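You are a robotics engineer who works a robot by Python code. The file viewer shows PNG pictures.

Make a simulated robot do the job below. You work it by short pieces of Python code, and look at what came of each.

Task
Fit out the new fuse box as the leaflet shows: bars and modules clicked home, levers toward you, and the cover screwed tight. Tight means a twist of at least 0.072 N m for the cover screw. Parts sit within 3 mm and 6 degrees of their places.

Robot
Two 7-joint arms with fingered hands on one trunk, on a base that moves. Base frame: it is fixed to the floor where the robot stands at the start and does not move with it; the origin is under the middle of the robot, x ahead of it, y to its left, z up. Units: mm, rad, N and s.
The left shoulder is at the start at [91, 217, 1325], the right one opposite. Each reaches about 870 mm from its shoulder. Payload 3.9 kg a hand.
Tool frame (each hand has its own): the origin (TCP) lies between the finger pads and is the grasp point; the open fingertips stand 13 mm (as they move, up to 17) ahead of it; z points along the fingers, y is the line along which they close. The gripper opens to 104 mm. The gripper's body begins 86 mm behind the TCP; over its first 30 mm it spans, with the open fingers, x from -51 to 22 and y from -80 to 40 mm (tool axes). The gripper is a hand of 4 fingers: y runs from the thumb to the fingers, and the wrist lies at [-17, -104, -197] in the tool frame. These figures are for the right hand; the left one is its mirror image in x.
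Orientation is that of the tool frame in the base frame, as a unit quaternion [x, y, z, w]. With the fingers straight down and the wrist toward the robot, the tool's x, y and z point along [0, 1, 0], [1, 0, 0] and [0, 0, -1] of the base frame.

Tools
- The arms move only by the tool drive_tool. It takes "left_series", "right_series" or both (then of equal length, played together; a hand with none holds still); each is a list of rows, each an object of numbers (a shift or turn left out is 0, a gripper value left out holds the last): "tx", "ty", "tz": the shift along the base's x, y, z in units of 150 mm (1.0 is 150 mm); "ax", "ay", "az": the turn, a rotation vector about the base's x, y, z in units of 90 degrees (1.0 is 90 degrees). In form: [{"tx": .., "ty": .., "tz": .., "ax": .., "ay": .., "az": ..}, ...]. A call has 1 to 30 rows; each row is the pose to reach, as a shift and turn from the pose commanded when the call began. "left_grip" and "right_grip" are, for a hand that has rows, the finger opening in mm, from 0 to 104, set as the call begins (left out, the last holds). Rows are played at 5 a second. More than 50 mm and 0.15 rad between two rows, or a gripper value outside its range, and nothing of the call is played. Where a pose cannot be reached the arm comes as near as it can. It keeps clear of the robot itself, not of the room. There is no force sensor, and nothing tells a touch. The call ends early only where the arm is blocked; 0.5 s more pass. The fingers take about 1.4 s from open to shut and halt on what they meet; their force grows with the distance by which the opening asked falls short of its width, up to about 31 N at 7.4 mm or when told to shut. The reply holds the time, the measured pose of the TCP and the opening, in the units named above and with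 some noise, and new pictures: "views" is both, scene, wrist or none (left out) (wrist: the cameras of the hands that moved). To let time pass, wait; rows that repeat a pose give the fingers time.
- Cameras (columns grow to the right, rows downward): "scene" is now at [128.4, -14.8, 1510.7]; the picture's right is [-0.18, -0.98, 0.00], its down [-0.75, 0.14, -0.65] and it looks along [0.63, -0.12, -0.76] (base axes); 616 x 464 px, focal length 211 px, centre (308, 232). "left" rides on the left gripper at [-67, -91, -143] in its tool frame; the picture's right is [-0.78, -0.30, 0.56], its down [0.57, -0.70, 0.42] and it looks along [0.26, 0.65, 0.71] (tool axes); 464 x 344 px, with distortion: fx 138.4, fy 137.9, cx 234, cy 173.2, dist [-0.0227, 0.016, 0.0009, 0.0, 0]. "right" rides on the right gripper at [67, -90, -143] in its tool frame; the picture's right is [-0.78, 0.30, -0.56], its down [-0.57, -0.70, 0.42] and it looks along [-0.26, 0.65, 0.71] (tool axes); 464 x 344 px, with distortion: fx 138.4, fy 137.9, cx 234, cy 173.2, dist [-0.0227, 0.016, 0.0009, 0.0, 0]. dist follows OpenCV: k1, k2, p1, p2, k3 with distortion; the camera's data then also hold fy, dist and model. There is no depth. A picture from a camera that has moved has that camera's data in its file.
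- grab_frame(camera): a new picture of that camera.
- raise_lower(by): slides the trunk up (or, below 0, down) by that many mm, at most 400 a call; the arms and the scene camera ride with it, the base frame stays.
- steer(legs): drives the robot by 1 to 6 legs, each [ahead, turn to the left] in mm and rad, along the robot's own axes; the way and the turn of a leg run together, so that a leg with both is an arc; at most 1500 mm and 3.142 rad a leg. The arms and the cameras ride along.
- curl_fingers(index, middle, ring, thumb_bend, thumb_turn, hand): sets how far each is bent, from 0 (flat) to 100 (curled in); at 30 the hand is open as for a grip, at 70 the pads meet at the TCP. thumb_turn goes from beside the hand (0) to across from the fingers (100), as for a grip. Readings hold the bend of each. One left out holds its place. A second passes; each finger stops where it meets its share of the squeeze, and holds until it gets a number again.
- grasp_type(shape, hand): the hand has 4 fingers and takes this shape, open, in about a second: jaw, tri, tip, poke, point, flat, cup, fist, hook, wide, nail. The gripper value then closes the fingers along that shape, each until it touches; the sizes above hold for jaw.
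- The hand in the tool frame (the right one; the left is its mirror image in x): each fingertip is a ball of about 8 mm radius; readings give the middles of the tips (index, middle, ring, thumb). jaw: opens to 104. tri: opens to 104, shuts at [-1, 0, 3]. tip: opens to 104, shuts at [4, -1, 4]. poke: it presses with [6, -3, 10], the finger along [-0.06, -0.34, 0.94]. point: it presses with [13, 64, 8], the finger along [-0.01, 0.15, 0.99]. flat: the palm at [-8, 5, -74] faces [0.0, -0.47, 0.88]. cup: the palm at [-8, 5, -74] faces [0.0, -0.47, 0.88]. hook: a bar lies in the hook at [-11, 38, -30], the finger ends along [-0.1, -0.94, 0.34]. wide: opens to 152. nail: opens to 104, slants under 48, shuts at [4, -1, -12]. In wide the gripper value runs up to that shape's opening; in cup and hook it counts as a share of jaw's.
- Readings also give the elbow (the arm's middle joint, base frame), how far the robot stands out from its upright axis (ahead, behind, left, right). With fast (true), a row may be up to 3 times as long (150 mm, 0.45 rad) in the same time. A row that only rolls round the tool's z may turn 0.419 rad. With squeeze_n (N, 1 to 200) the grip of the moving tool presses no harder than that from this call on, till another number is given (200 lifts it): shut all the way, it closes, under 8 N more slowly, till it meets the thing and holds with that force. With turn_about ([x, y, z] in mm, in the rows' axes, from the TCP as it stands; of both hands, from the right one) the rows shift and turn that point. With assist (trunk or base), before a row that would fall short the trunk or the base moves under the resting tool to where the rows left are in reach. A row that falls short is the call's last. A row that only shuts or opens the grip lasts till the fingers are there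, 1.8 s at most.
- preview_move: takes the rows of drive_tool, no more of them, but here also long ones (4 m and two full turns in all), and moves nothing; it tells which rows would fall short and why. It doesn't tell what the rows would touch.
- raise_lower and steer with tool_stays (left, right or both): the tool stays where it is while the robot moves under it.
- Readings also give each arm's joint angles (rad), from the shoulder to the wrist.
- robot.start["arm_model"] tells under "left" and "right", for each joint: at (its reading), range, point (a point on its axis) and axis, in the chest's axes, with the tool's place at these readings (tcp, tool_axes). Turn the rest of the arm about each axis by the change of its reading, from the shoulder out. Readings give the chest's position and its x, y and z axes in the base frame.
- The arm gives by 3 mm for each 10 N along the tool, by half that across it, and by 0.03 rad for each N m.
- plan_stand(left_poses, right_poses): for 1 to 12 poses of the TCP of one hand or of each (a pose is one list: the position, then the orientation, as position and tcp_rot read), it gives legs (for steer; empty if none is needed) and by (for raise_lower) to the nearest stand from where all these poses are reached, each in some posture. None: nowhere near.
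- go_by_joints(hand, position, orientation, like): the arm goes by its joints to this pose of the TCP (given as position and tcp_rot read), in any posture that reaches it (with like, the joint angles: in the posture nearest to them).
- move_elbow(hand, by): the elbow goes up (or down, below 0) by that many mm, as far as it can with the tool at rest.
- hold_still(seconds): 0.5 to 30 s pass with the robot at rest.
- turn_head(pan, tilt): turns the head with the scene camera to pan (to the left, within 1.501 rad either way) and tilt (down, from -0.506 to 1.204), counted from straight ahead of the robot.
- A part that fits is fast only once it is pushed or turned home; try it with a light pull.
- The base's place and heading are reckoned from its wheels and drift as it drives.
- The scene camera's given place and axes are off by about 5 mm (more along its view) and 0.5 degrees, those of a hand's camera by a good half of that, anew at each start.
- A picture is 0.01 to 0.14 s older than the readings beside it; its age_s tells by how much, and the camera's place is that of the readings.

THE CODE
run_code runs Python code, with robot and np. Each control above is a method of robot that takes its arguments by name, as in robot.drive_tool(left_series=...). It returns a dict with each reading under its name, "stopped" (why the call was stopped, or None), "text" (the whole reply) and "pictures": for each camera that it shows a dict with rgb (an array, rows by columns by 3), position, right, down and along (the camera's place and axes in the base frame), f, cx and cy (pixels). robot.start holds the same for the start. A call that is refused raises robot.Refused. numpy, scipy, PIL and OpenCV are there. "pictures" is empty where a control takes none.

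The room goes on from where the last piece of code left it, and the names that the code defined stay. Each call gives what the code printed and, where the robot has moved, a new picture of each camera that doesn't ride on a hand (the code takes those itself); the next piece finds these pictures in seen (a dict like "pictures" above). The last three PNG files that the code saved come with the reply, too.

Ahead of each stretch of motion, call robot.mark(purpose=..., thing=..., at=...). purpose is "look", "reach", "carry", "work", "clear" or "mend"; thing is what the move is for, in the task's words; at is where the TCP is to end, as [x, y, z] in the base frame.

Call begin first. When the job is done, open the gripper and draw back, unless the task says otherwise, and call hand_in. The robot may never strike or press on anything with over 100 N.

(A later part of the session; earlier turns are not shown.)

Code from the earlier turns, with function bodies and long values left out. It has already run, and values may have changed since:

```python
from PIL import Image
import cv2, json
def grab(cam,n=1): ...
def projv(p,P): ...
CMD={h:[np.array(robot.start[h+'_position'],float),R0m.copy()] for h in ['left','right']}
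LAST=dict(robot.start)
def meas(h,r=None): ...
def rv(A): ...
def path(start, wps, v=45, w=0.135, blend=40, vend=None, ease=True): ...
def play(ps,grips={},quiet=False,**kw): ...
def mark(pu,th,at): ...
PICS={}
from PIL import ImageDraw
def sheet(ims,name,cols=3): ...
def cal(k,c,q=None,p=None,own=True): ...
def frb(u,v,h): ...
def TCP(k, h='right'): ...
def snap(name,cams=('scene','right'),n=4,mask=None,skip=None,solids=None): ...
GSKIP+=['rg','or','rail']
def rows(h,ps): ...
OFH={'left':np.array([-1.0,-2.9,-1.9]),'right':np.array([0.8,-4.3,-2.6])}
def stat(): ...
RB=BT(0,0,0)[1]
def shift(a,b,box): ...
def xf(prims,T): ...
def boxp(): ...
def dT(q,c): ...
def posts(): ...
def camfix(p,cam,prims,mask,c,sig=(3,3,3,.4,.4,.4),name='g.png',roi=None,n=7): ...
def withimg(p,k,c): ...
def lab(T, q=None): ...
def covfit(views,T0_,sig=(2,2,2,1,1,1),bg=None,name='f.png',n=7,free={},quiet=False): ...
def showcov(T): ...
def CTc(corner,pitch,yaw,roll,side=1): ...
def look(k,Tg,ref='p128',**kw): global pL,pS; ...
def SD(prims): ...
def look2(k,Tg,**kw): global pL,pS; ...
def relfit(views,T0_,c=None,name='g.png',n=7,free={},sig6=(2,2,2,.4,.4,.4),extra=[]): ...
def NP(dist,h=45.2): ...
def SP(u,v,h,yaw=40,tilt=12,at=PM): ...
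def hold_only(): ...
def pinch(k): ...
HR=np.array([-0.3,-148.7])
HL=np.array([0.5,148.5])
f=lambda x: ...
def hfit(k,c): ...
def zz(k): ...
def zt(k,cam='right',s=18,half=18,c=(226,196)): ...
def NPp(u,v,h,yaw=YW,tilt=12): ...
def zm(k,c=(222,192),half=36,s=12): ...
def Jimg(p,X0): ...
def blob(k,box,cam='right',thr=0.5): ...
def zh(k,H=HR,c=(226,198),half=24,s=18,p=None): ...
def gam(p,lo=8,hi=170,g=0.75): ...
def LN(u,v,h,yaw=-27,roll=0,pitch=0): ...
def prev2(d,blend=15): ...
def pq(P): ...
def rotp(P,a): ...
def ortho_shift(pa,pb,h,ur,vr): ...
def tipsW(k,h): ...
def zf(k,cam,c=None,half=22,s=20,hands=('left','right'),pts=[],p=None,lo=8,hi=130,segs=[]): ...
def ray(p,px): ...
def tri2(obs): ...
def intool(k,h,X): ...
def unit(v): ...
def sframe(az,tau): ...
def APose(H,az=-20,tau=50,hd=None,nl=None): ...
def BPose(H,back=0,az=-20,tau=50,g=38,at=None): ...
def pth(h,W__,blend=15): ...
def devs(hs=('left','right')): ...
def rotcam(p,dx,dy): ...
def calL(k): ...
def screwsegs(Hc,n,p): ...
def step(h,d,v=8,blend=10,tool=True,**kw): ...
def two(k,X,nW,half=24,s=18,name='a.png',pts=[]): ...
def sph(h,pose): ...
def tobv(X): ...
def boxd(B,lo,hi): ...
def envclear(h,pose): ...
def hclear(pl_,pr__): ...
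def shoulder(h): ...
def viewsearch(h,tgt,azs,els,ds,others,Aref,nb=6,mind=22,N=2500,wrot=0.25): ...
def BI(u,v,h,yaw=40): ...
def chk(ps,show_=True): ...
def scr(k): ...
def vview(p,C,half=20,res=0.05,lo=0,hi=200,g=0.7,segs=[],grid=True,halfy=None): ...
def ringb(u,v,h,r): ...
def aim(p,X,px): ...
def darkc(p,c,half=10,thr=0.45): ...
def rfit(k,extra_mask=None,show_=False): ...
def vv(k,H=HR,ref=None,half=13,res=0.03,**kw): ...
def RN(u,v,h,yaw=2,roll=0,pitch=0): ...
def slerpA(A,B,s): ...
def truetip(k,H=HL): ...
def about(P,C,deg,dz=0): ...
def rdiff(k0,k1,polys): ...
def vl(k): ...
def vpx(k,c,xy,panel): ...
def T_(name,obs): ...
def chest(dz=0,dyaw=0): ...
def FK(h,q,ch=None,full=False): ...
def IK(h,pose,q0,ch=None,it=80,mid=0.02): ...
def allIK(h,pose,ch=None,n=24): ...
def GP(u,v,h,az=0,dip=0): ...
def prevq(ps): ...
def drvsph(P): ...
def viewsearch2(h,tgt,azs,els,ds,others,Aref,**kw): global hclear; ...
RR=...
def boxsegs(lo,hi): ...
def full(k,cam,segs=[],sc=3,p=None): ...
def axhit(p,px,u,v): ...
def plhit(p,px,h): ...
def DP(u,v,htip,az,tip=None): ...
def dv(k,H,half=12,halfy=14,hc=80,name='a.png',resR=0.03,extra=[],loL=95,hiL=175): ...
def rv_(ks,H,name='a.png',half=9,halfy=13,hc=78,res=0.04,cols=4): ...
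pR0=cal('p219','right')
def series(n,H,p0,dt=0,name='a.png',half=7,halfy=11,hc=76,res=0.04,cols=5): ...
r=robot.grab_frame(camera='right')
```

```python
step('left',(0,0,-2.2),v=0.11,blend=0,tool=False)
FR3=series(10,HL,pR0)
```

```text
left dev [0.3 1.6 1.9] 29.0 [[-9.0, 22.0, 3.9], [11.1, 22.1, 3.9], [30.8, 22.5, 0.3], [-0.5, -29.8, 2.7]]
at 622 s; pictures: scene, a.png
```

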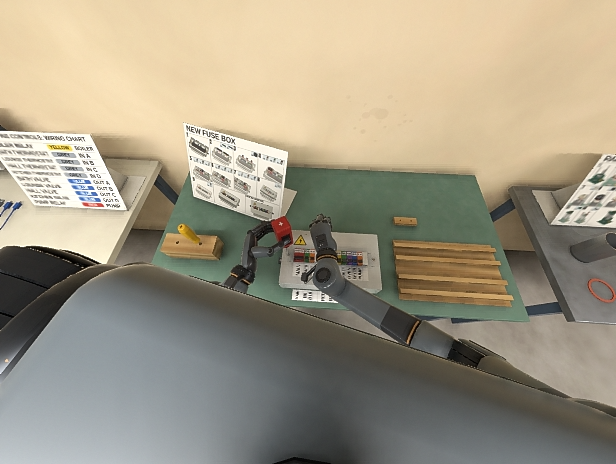

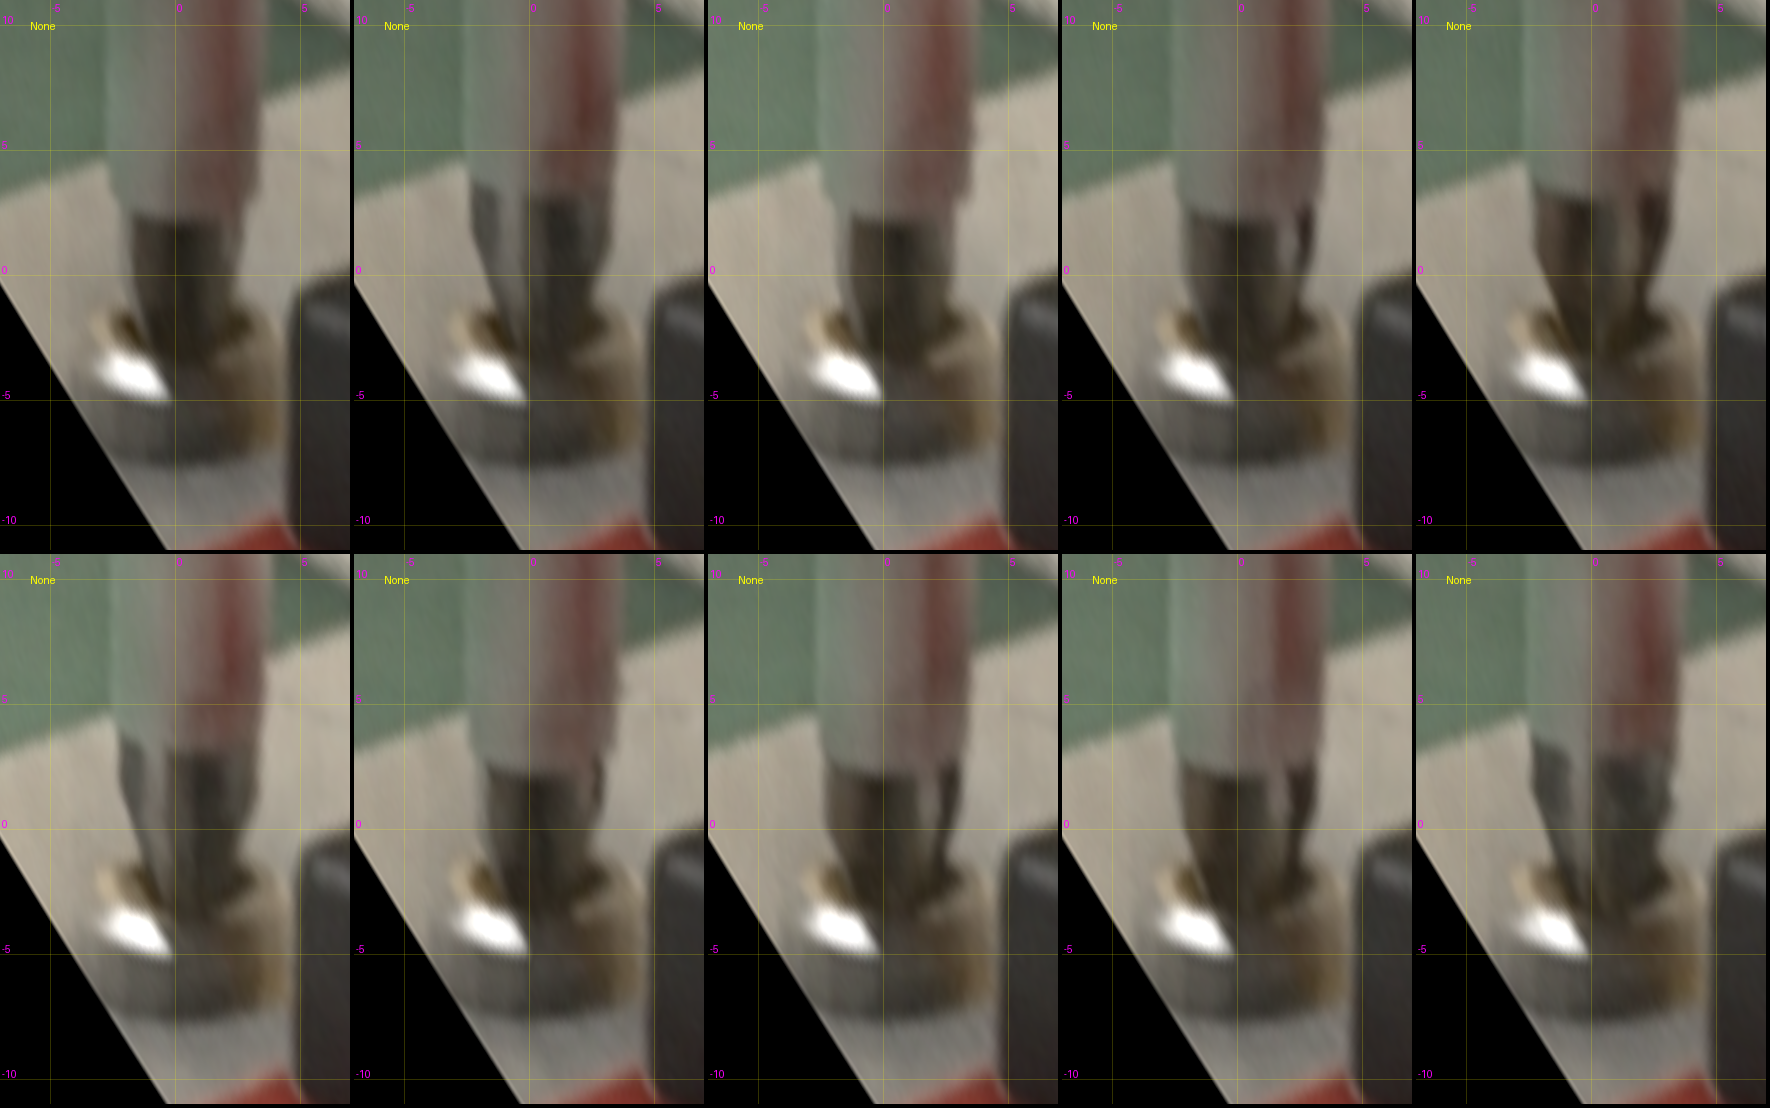

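```python
step('left',(0,0,-3.2),v=1.6,blend=0,tool=False,hold=2)
FR4=series(10,HL,pR0)
```

```text
left dev [1.5 1.9 4.9] 28.0 [[-9.0, 22.0, 3.9], [11.1, 22.1, 3.9], [30.8, 22.5, 0.3], [-1.6, -30.6, 3.1]]
at 627 s; pictures: scene, a.png
```

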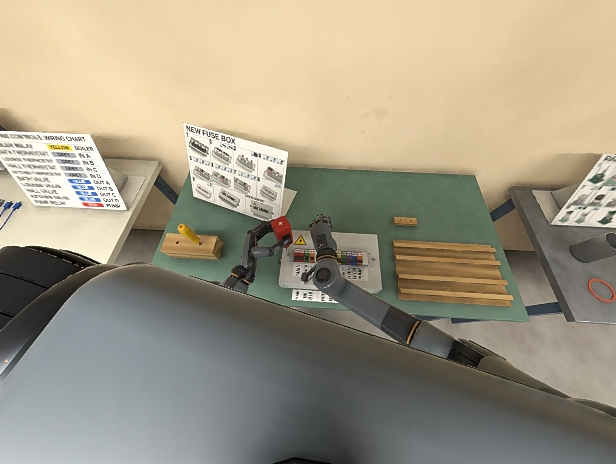

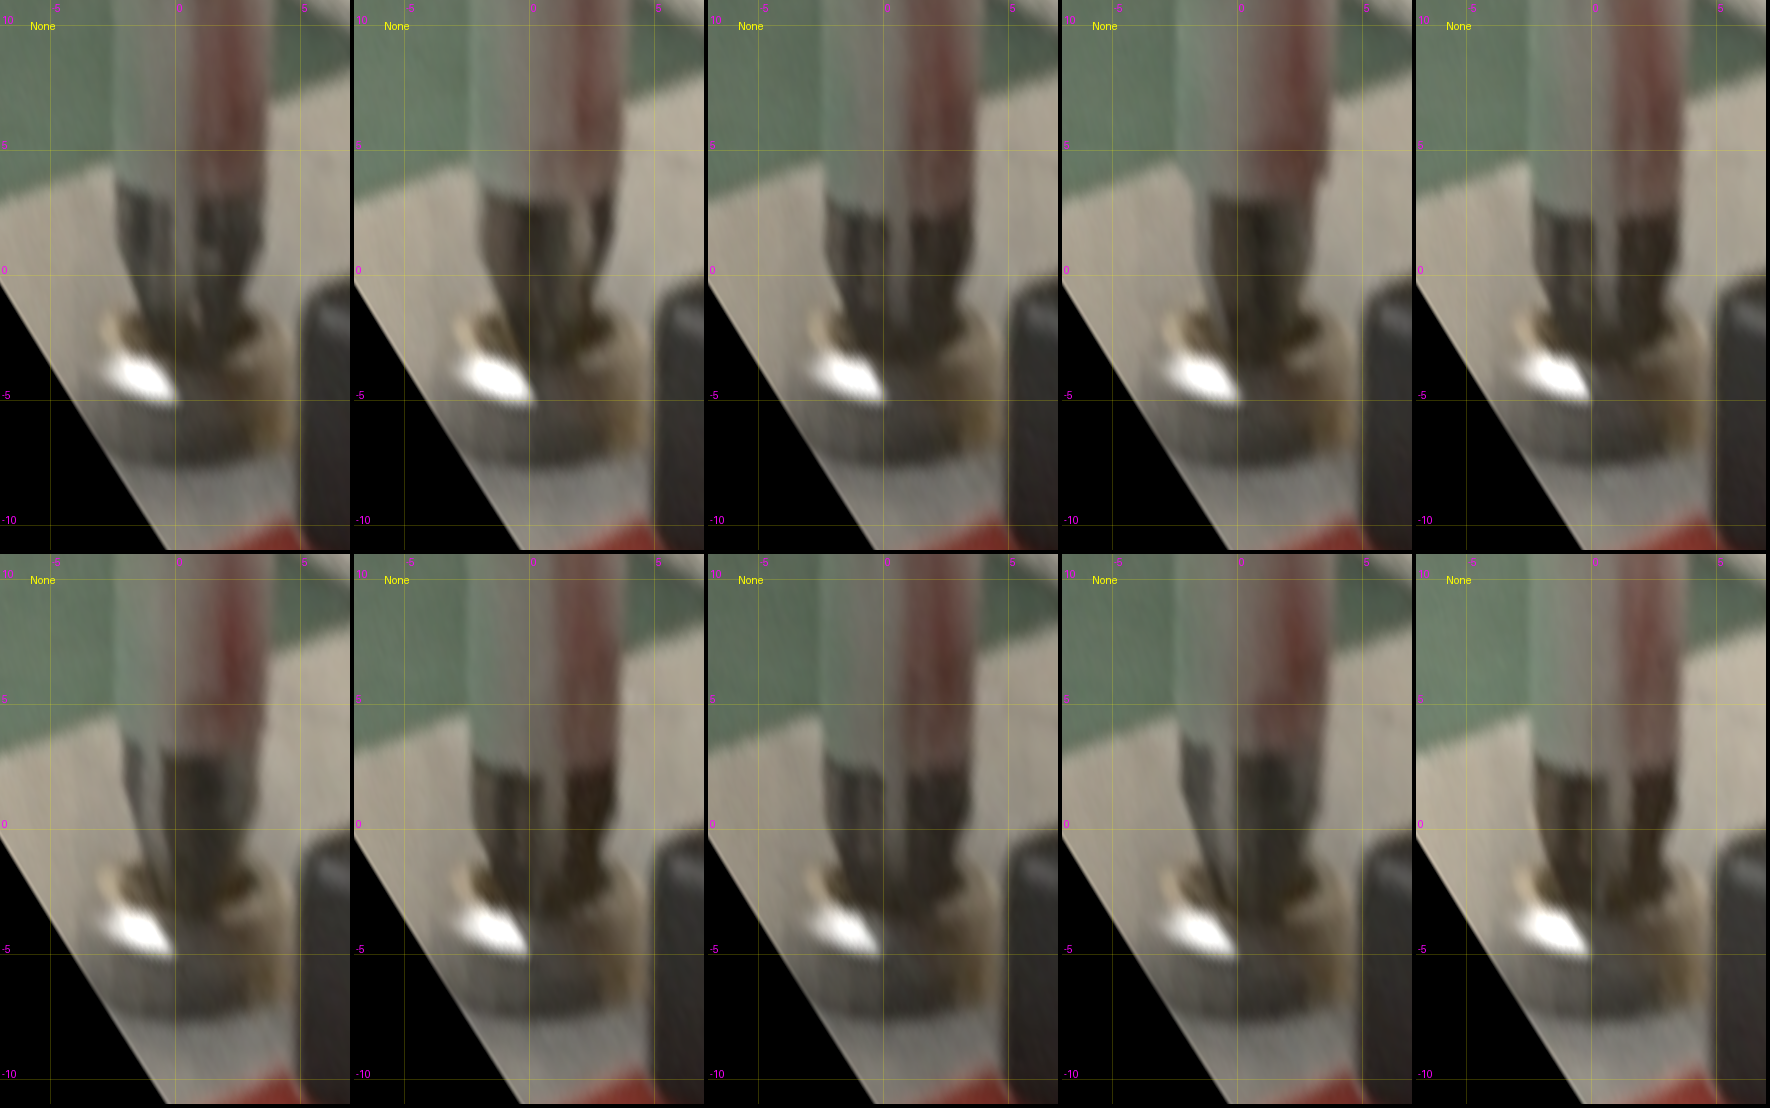

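```python
step('left',(0,0,-3.0),v=1.5,blend=0,tool=False,hold=1)
FR5=series(10,HL,pR0)
print(np.degrees(rv(meas('left')[1]@CMD['left'][1].T))@RB)
```

```text
left dev [2.4 0.4 5.7] 28.2 [[-8.9, 23.3, 3.5], [11.3, 22.4, 4.0], [31.2, 21.7, 1.4], [-1.8, -28.6, 2.2]]
[-0.06 -0.54  0.74]
at 632 s; pictures: scene, a.png
```

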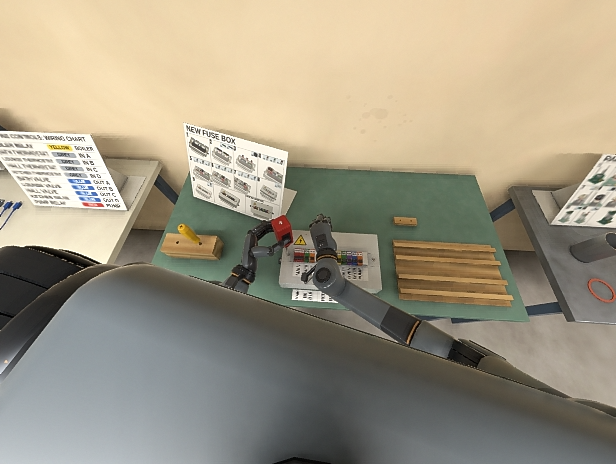

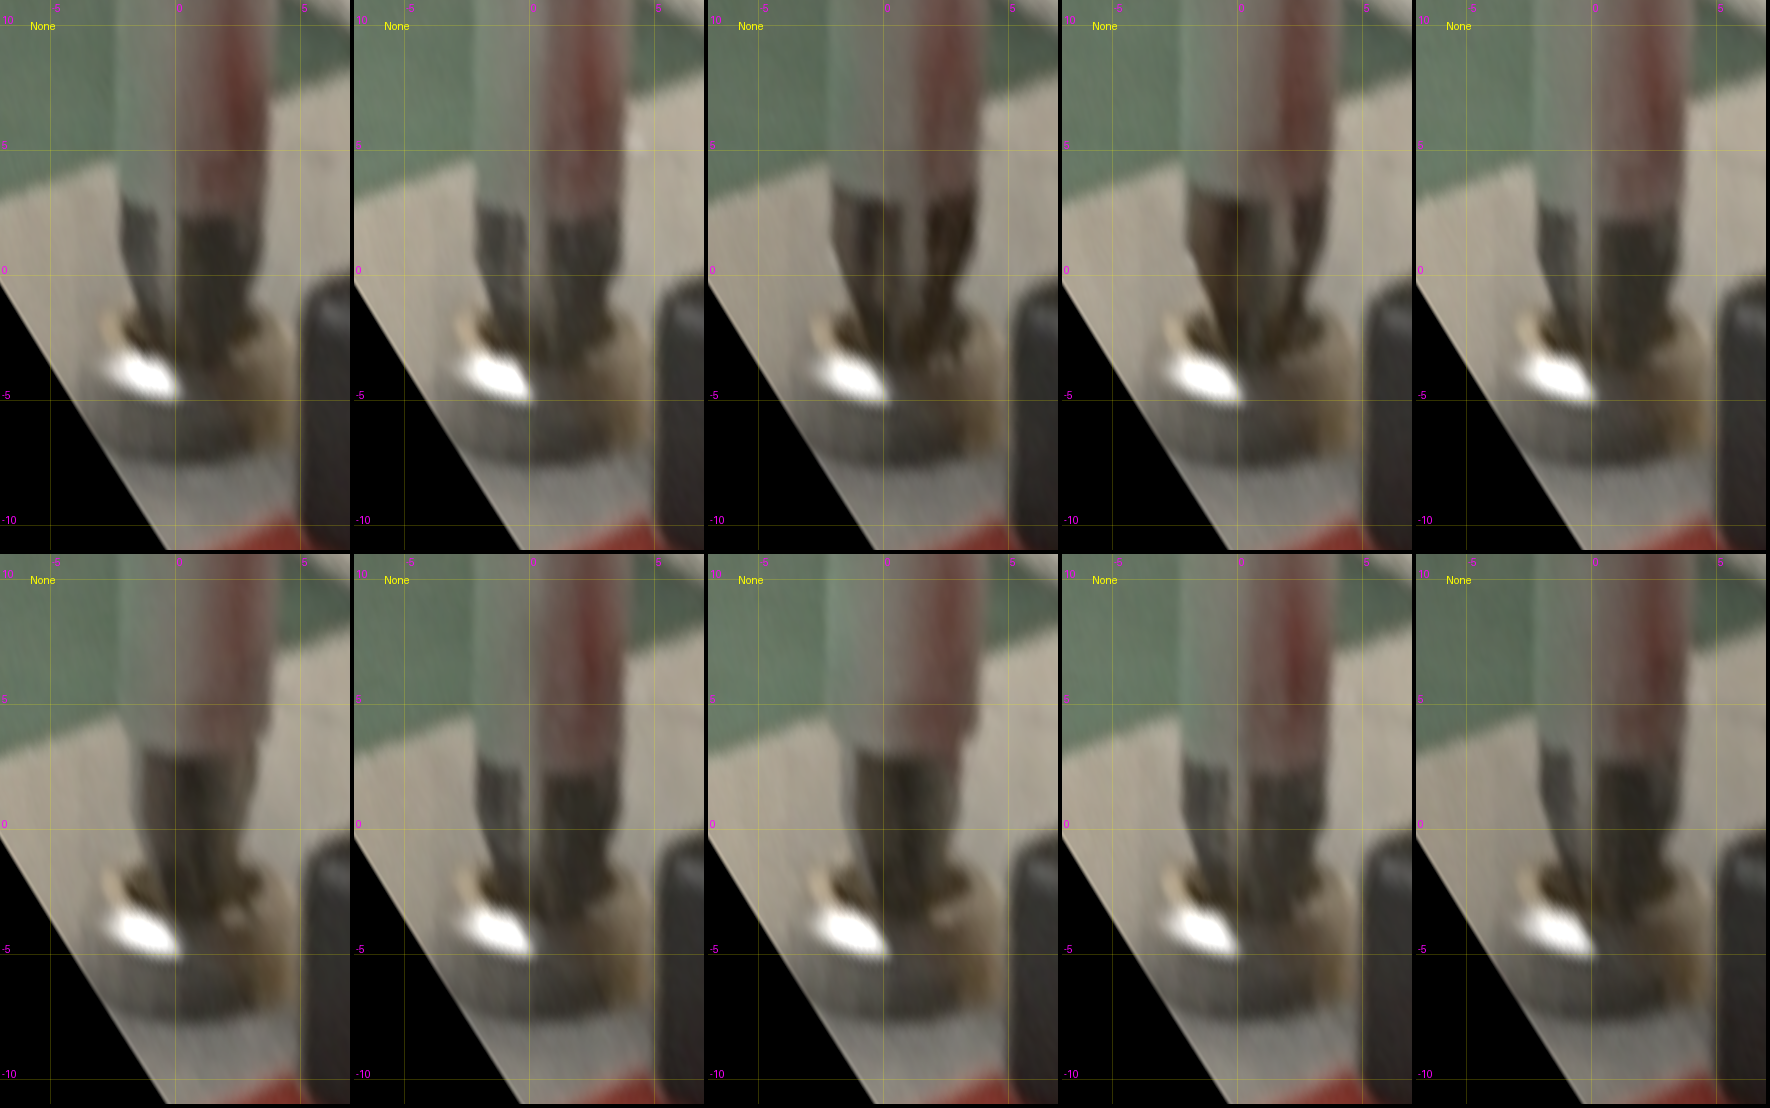

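```python
qL=grab('left',2)
def crop(rgb,c,half,s): 
    return Image.fromarray(rgb[c[1]-half:c[1]+half,c[0]-half:c[0]+half]).resize((2*half*s,2*half*s),Image.BICUBIC)
def lshift(a,b,c,hw):
    A=cv2.GaussianBlur(a.astype(np.float32)[...,1],(0,0),0.7); B=cv2.GaussianBlur(b.astype(np.float32)[...,1],(0,0),0.7)
    w=np.eye(2,3,dtype=np.float32); cc,w=cv2.findTransformECC(A[c[1]-hw:c[1]+hw,c[0]-hw:c[0]+hw],B[c[1]-hw:c[1]+hw,c[0]-hw:c[0]+hw],w,cv2.MOTION_TRANSLATION,(3,200,1e-6),None,1); return w[:,2].round(2),round(cc,3)
a=PICS['p218']['left']['rgb']
for c,hw in [((256,171),9),((275,198),9),((186,225),7),((196,146),9)]: print(c,lshift(a,qL['rgb'],c,hw))
p=calL('p218'); T=TCP('p218','left'); X=T[0]+T[1]@np.array([-48,0,3.]); print('px per mm along tool x,y,z',[(projv(p,X+T[1][:,i])[0]-projv(p,X)[0]).round(2).tolist() for i in range(3)])
sheet([crop(a,(228,205),60,7),crop(qL['rgb'],(228,205),60,7)],'a.png',2)
```

```text
(256, 171) (array([ 1.99, -2.06], dtype=float32), 0.998)
(275, 198) (array([ 1.69, -3.12], dtype=float32), 0.997)
(186, 225) (array([2.56, 0.6 ], dtype=float32), 0.974)
(196, 146) (array([-0.02,  0.21], dtype=float32), 0.978)
px per mm along tool x,y,z [[-0.68, 0.46], [-0.37, -0.59], [0.31, 0.33]]
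at 634 s; pictures: a.png
```

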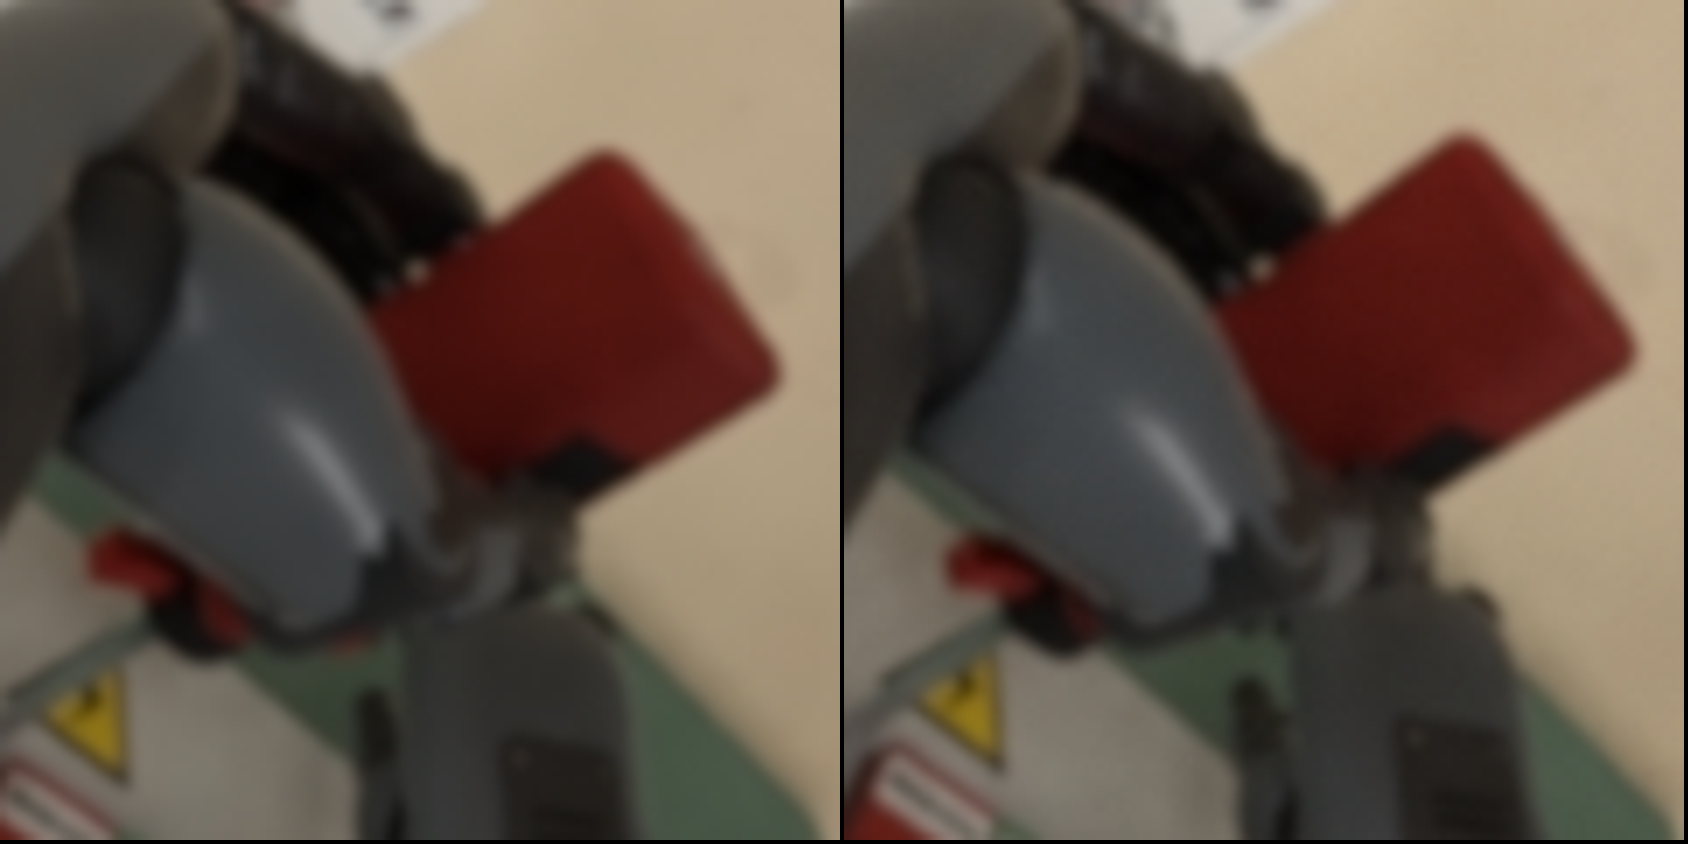

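```python
step('left',(-0.5,0.5,-3.0),v=1.6,blend=0,tool=False,hold=1)
FR6=series(10,HL,pR0)
qL=grab('left',2)
for c,hw in [((256,171),9),((275,198),9),((186,225),7)]: print(c,lshift(a,qL['rgb'],c,hw))
print(np.degrees(rv(meas('left')[1]@CMD['left'][1].T))@RB)
```

```text
left dev [2.1 1.6 8. ] 28.2 [[-8.9, 23.3, 3.5], [11.3, 22.4, 4.0], [31.2, 21.7, 1.4], [-3.0, -29.2, 2.9]]
(256, 171) (array([ 3.11, -3.06], dtype=float32), 0.997)
(275, 198) (array([ 2.86, -4.08], dtype=float32), 0.999)
(186, 225) (array([3.28, 0.13], dtype=float32), 0.97)
[-0.15 -0.97  0.77]
at 639 s; pictures: scene, a.png
```

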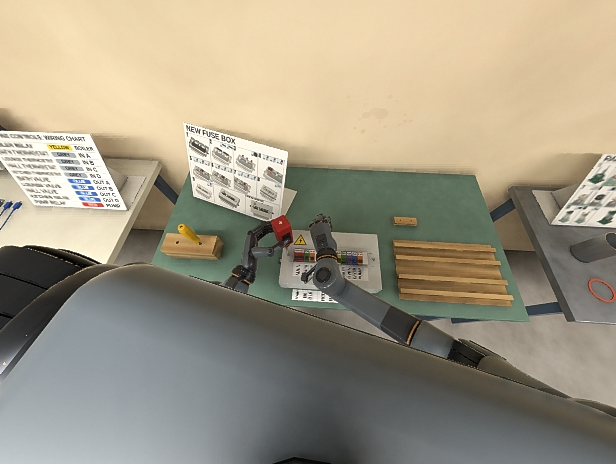

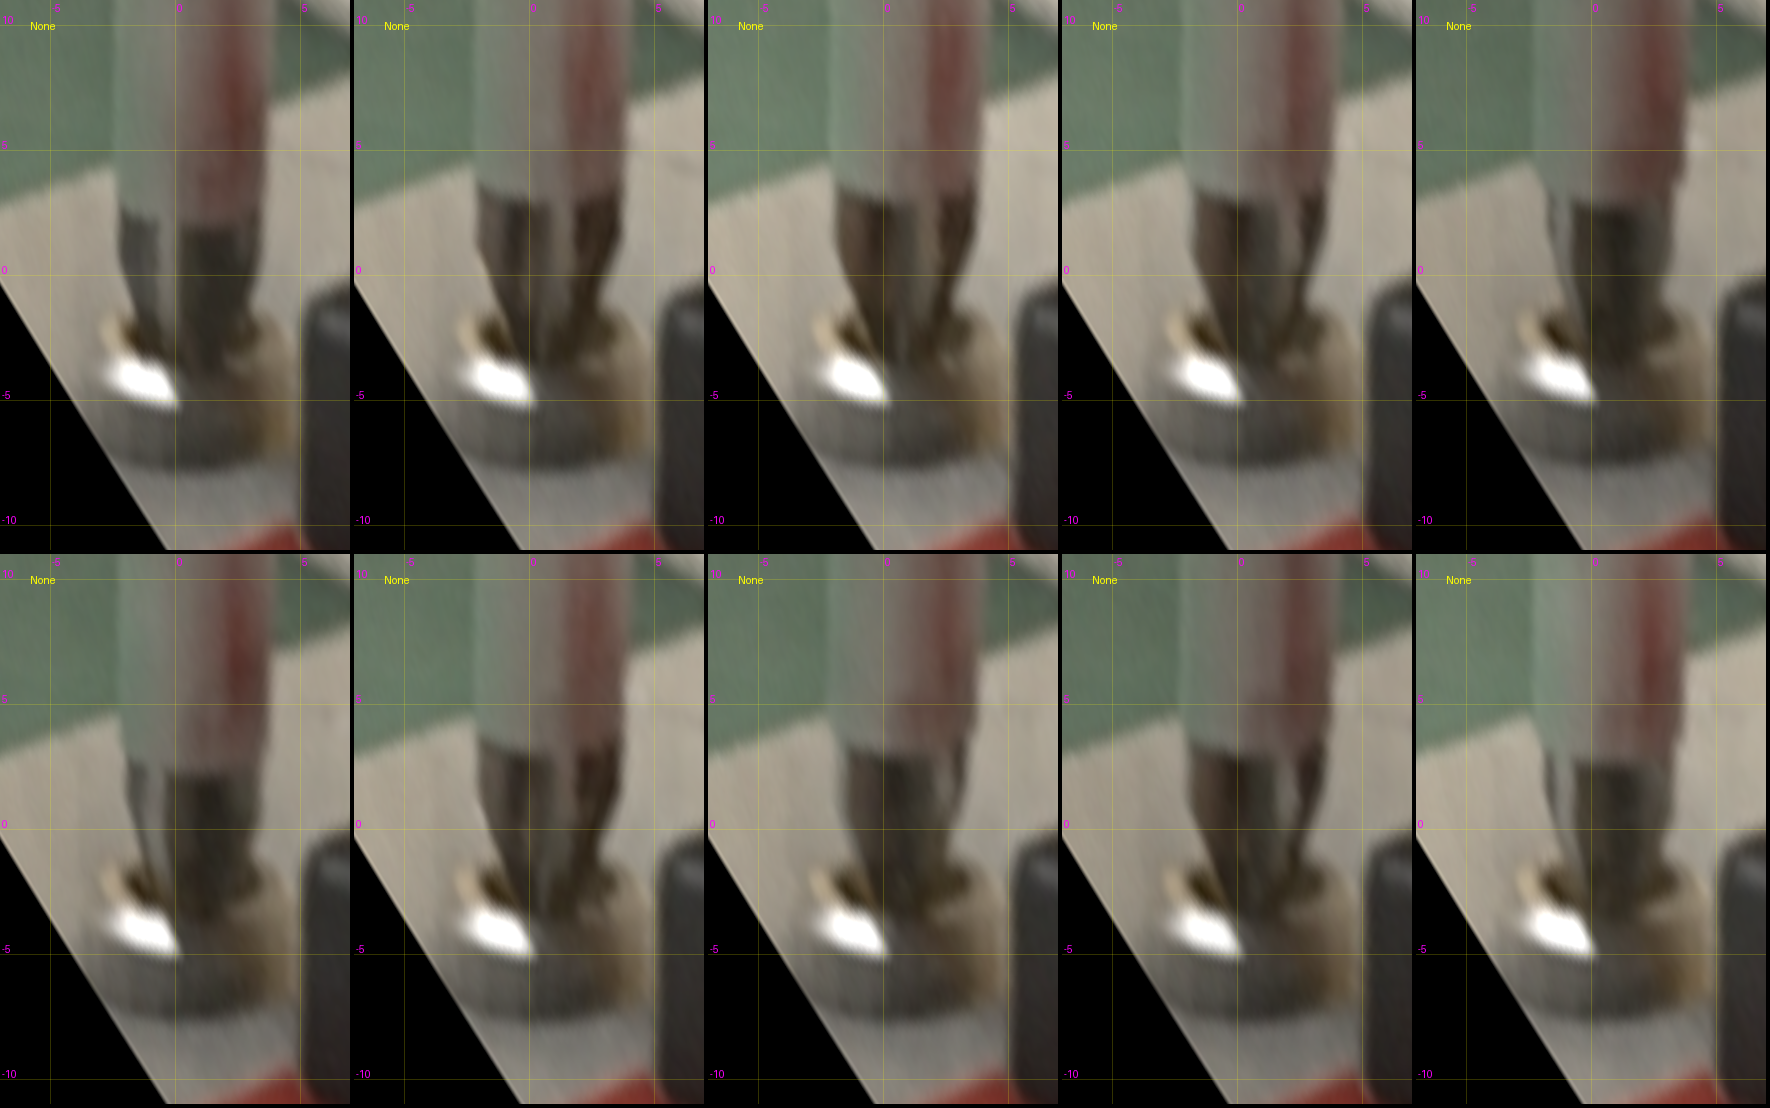

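```python
TIP=np.array([167.,-0.7,0.5])
P,A=CMD['left']; E=DP(-0.3,-148.7,92,-80)
pL=list(path(CMD['left'],[(P+[0,0,22.],A,8),(P+[0,0,55.],A,20)]+[(w[0]-OFH['left'],w[1],v) for w,v in [(DP(0,-125,115,-78),30),(E,14)]],blend=15))
Rt=RR[4]; R0=(CMD['right'][0]+OFH['right'],CMD['right'][1])
pR=pth('right',[((R0[0]+[0,0,35.],R0[1]),25),((Rt[0]+[0,0,60.],Rt[1]),42),(Rt,20)],blend=15)
n=max(len(pL),len(pR)); pL+=[pL[-1]]*(n-len(pL)); pR+=[pR[-1]]*(n-len(pR))
hc=[]
for l,r_ in zip(pL,pR):
    D,s=sph('right',r_); S=np.array([l[0]+l[1]@np.array([x,0,1.]) for x in np.linspace(-50,170,23)]); rr=np.where(np.linspace(-50,170,23)<95,28,3)
    hc.append(min(hclear(l,r_),(np.linalg.norm(S[:,None]-D[None],axis=2)-rr[:,None]-s[None]).min()))
ec=[envclear('right',x) for x in pR]; print(n,np.round(hc),np.round(ec))
r=robot.preview_move(left_series=rows('left',pL[:30]),right_series=rows('right',pR[:30])); t=[l for l in r['text'].split('\n') if 'fingertips' not in l]; print(t)
if t==['every row is in reach'] and min(hc)>15 and min(ec)>8:
    mark('carry','power screwdriver to the right cover screw',E[0])
    play({'left':pL,'right':pR}); devs()
    snap('p221',cams=('scene','right','left'),n=3,skip=GSKIP+['cov','win']); dv('p221',HR,hc=84,halfy=16)
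```

```text
17 [ 49.  56.  90. 120. 149. 156. 163. 171. 178. 168. 142. 118.  98.  77.
  65.  56.  51.] [40. 56. 58. 58. 58. 58. 59. 73. 97. 95. 75. 56. 45. 45. 45. 45. 45.]
['every row is in reach']
left t 644.9 pos [ 565.7 -251.9 1098.3] err [-0.59 -0.75 -1.09] roterr [-0.21 -0.15  0.6 ] grip 28.2 q [0.112, 0.456, -1.171, 1.613, -1.707, -0.7, -2.613] elb [321.1, 223.7, 1167.8]
right t 644.9 pos [ 668.8 -374.   920.4] err [-0.51 -1.62 -1.69] roterr [-0.44 -0.18  0.06] grip 10.4 q [0.138, 0.909, -0.96, 1.442, -1.353, -0.41, 1.923] elb [238.5, -531.3, 1243.4]
left dev [ 0.7  1.2 -0.4] 28.2 [[-8.9, 23.3, 3.5], [11.3, 22.4, 4.0], [31.0, 22.0, -0.6], [-2.4, -29.0, 3.3]]
right dev [-0.2  1.   0.7] 10.4 [[8.0, 13.4, 4.0], [-10.4, 12.6, 4.0], [-29.7, -6.9, -54.1], [0.4, -13.8, 2.6]]
right cam [ -65.1 -216.   135.3] dist 106.5 [[0.721, -0.693, 0.0], [0.334, 0.347, 0.877], [0.608, 0.632, -0.481]]
left cam [-118.1  -23.2  322.7] dist 294.3 [[-0.729, -0.684, 0.0], [0.555, -0.591, 0.585], [0.4, -0.426, -0.811]]
model tip [   0.7 -148.7   92.1] axis [ 0. -0. -1.]
at 645 s; pictures: scene, a.png
```

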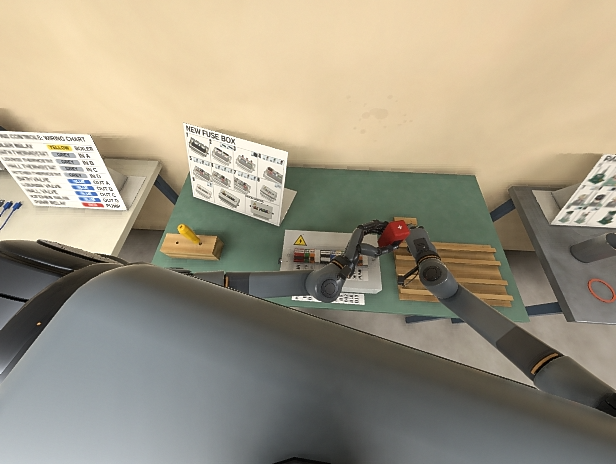

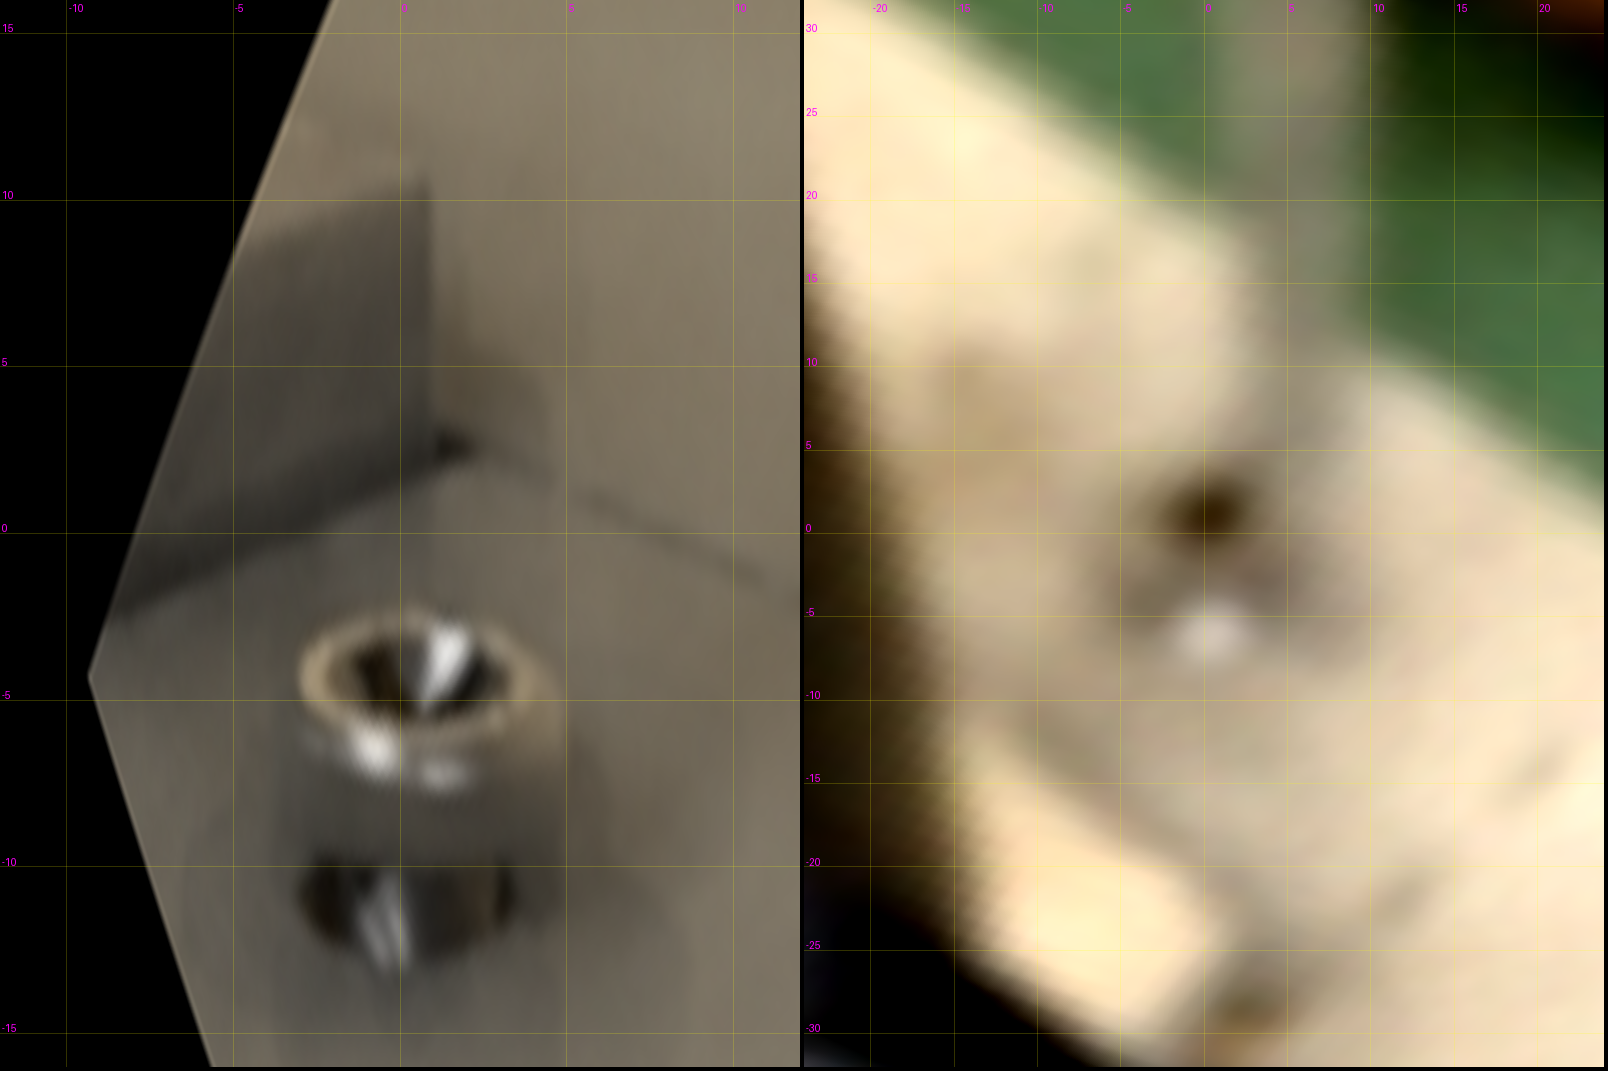

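```python
step('left',(7.9,-0.7,-3),v=5,tool=False)
snap('p222',cams=('scene','right','left'),n=3,skip=GSKIP+['cov','win']); dv('p222',HR,hc=84,halfy=16)
```

```text
left dev [ 0.9  2.1 -0.1] 28.2 [[-8.9, 23.3, 3.5], [11.3, 22.4, 4.0], [31.0, 22.0, -0.6], [-2.4, -29.0, 3.3]]
right cam [ -64.9 -216.2  135.1] dist 106.5 [[0.723, -0.691, 0.0], [0.331, 0.346, 0.878], [0.607, 0.634, -0.48]]
left cam [-111.   -23.1  319.9] dist 289.3 [[-0.75, -0.661, 0.0], [0.539, -0.612, 0.579], [0.383, -0.434, -0.815]]
model tip [   7.8 -148.3   89.2] axis [ 0. -0. -1.]
at 646 s; pictures: scene, a.png
```

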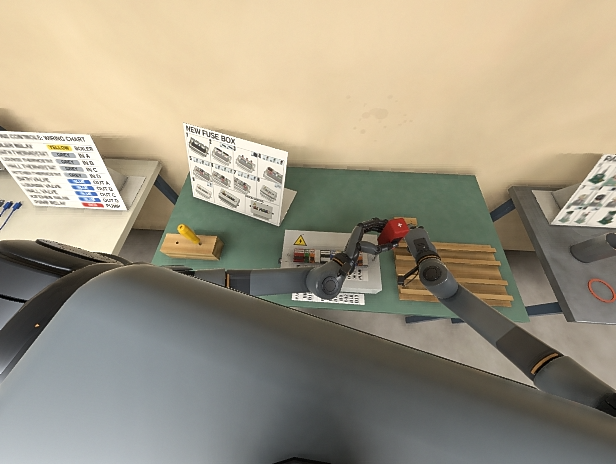

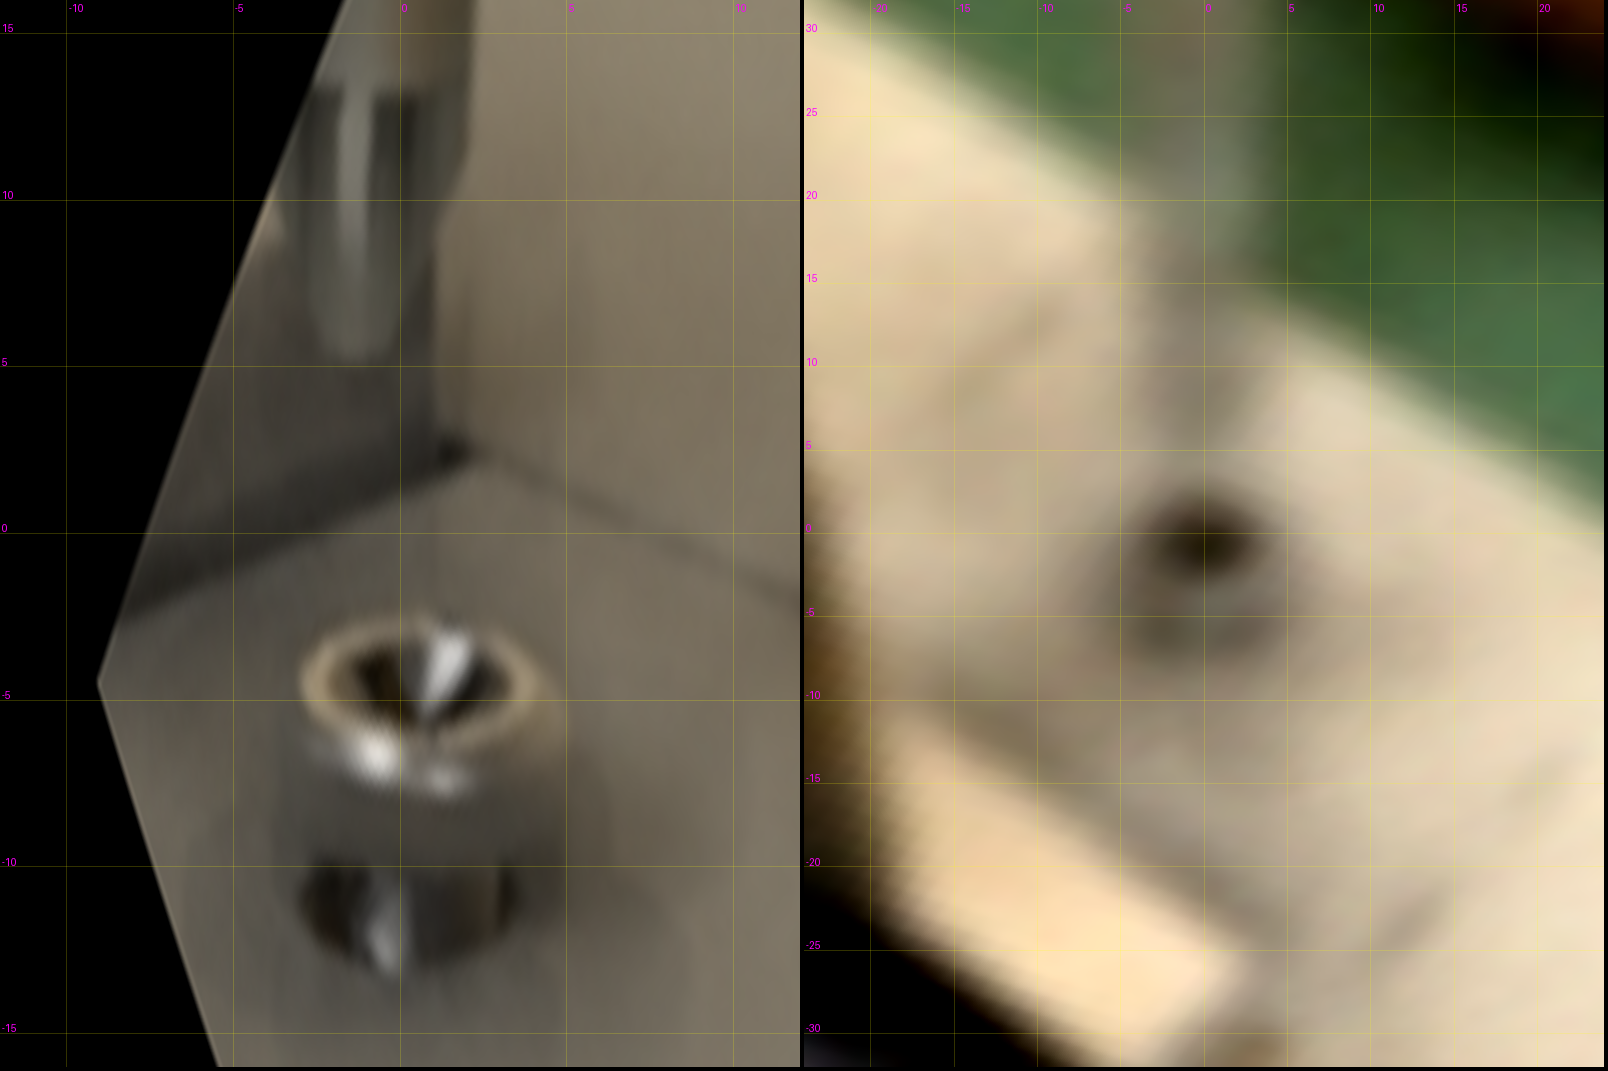

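```python
mark('work','right cover screw',CMD['left'][0]+RB@np.array([1.5,-1.4,-25]))
P,A=CMD['left']
play({'left':list(path(CMD['left'],[(P+RB@np.array([1.5,-1.4,-6]),A,4),(P+RB@np.array([1.5,-1.4,-14.8]),A,3)],blend=10))},quiet=True); devs(('left',))
snap('p223',cams=('scene','right','left'),n=2,skip=GSKIP+['cov','win']); dv('p223',HR,hc=80,resR=0.04)
```

```text
left dev [0.1 1.7 1.4] 28.2 [[-8.9, 23.3, 3.5], [11.3, 22.4, 4.0], [31.0, 22.0, -0.6], [-3.8, -28.6, 3.4]]
right cam [ -65.1 -215.9  135.3] dist 108.4 [[0.72, -0.694, 0.0], [0.354, 0.367, 0.86], [0.597, 0.62, -0.51]]
left cam [-108.7  -23.9  305.9] dist 280.0 [[-0.755, -0.656, 0.0], [0.529, -0.609, 0.591], [0.387, -0.446, -0.807]]
model tip [  10.6 -149.3   75.5] axis [ 0.01 -0.   -1.  ]
at 648 s; pictures: scene, a.png
```

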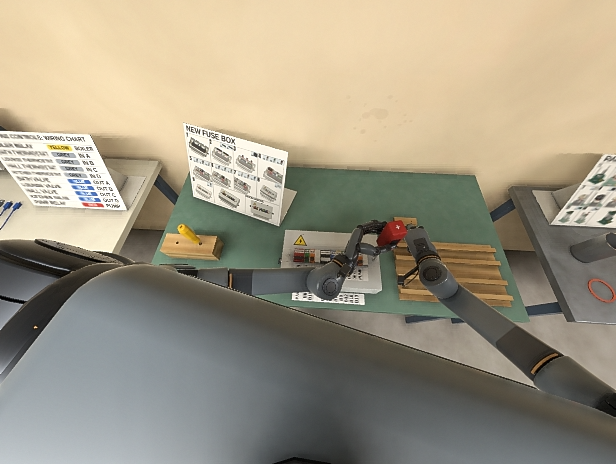

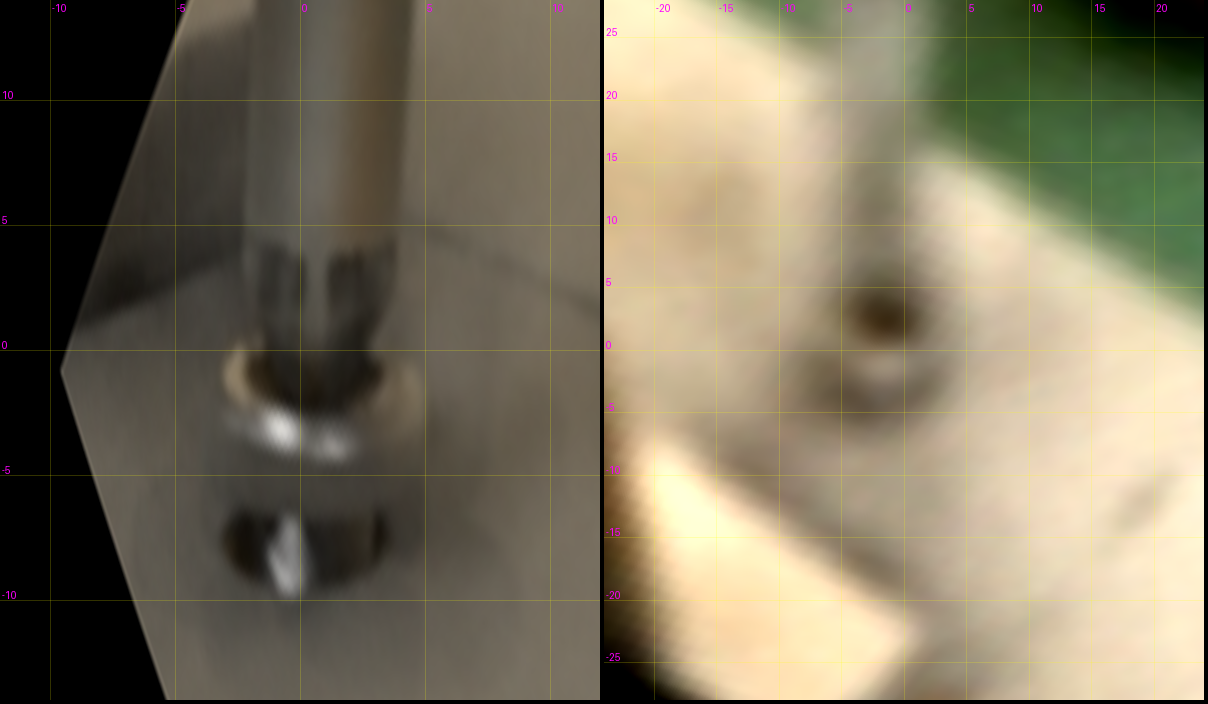

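```python
P,A=CMD['left']; pR1=cal('p223','right')
play({'left':list(path(CMD['left'],[(P+[0,0,-2.5],A,1.3),(P+[0,0,-7.5],A,0.057)],blend=0))},quiet=True); devs(('left',))
FR7=series(5,HR,pR1)
```

```text
left dev [0.7 1.7 4.3] 27.7 [[-8.9, 23.3, 3.5], [11.3, 22.4, 4.0], [30.9, 22.1, 0.7], [-3.8, -28.6, 3.4]]
at 667 s; pictures: scene, a.png
```

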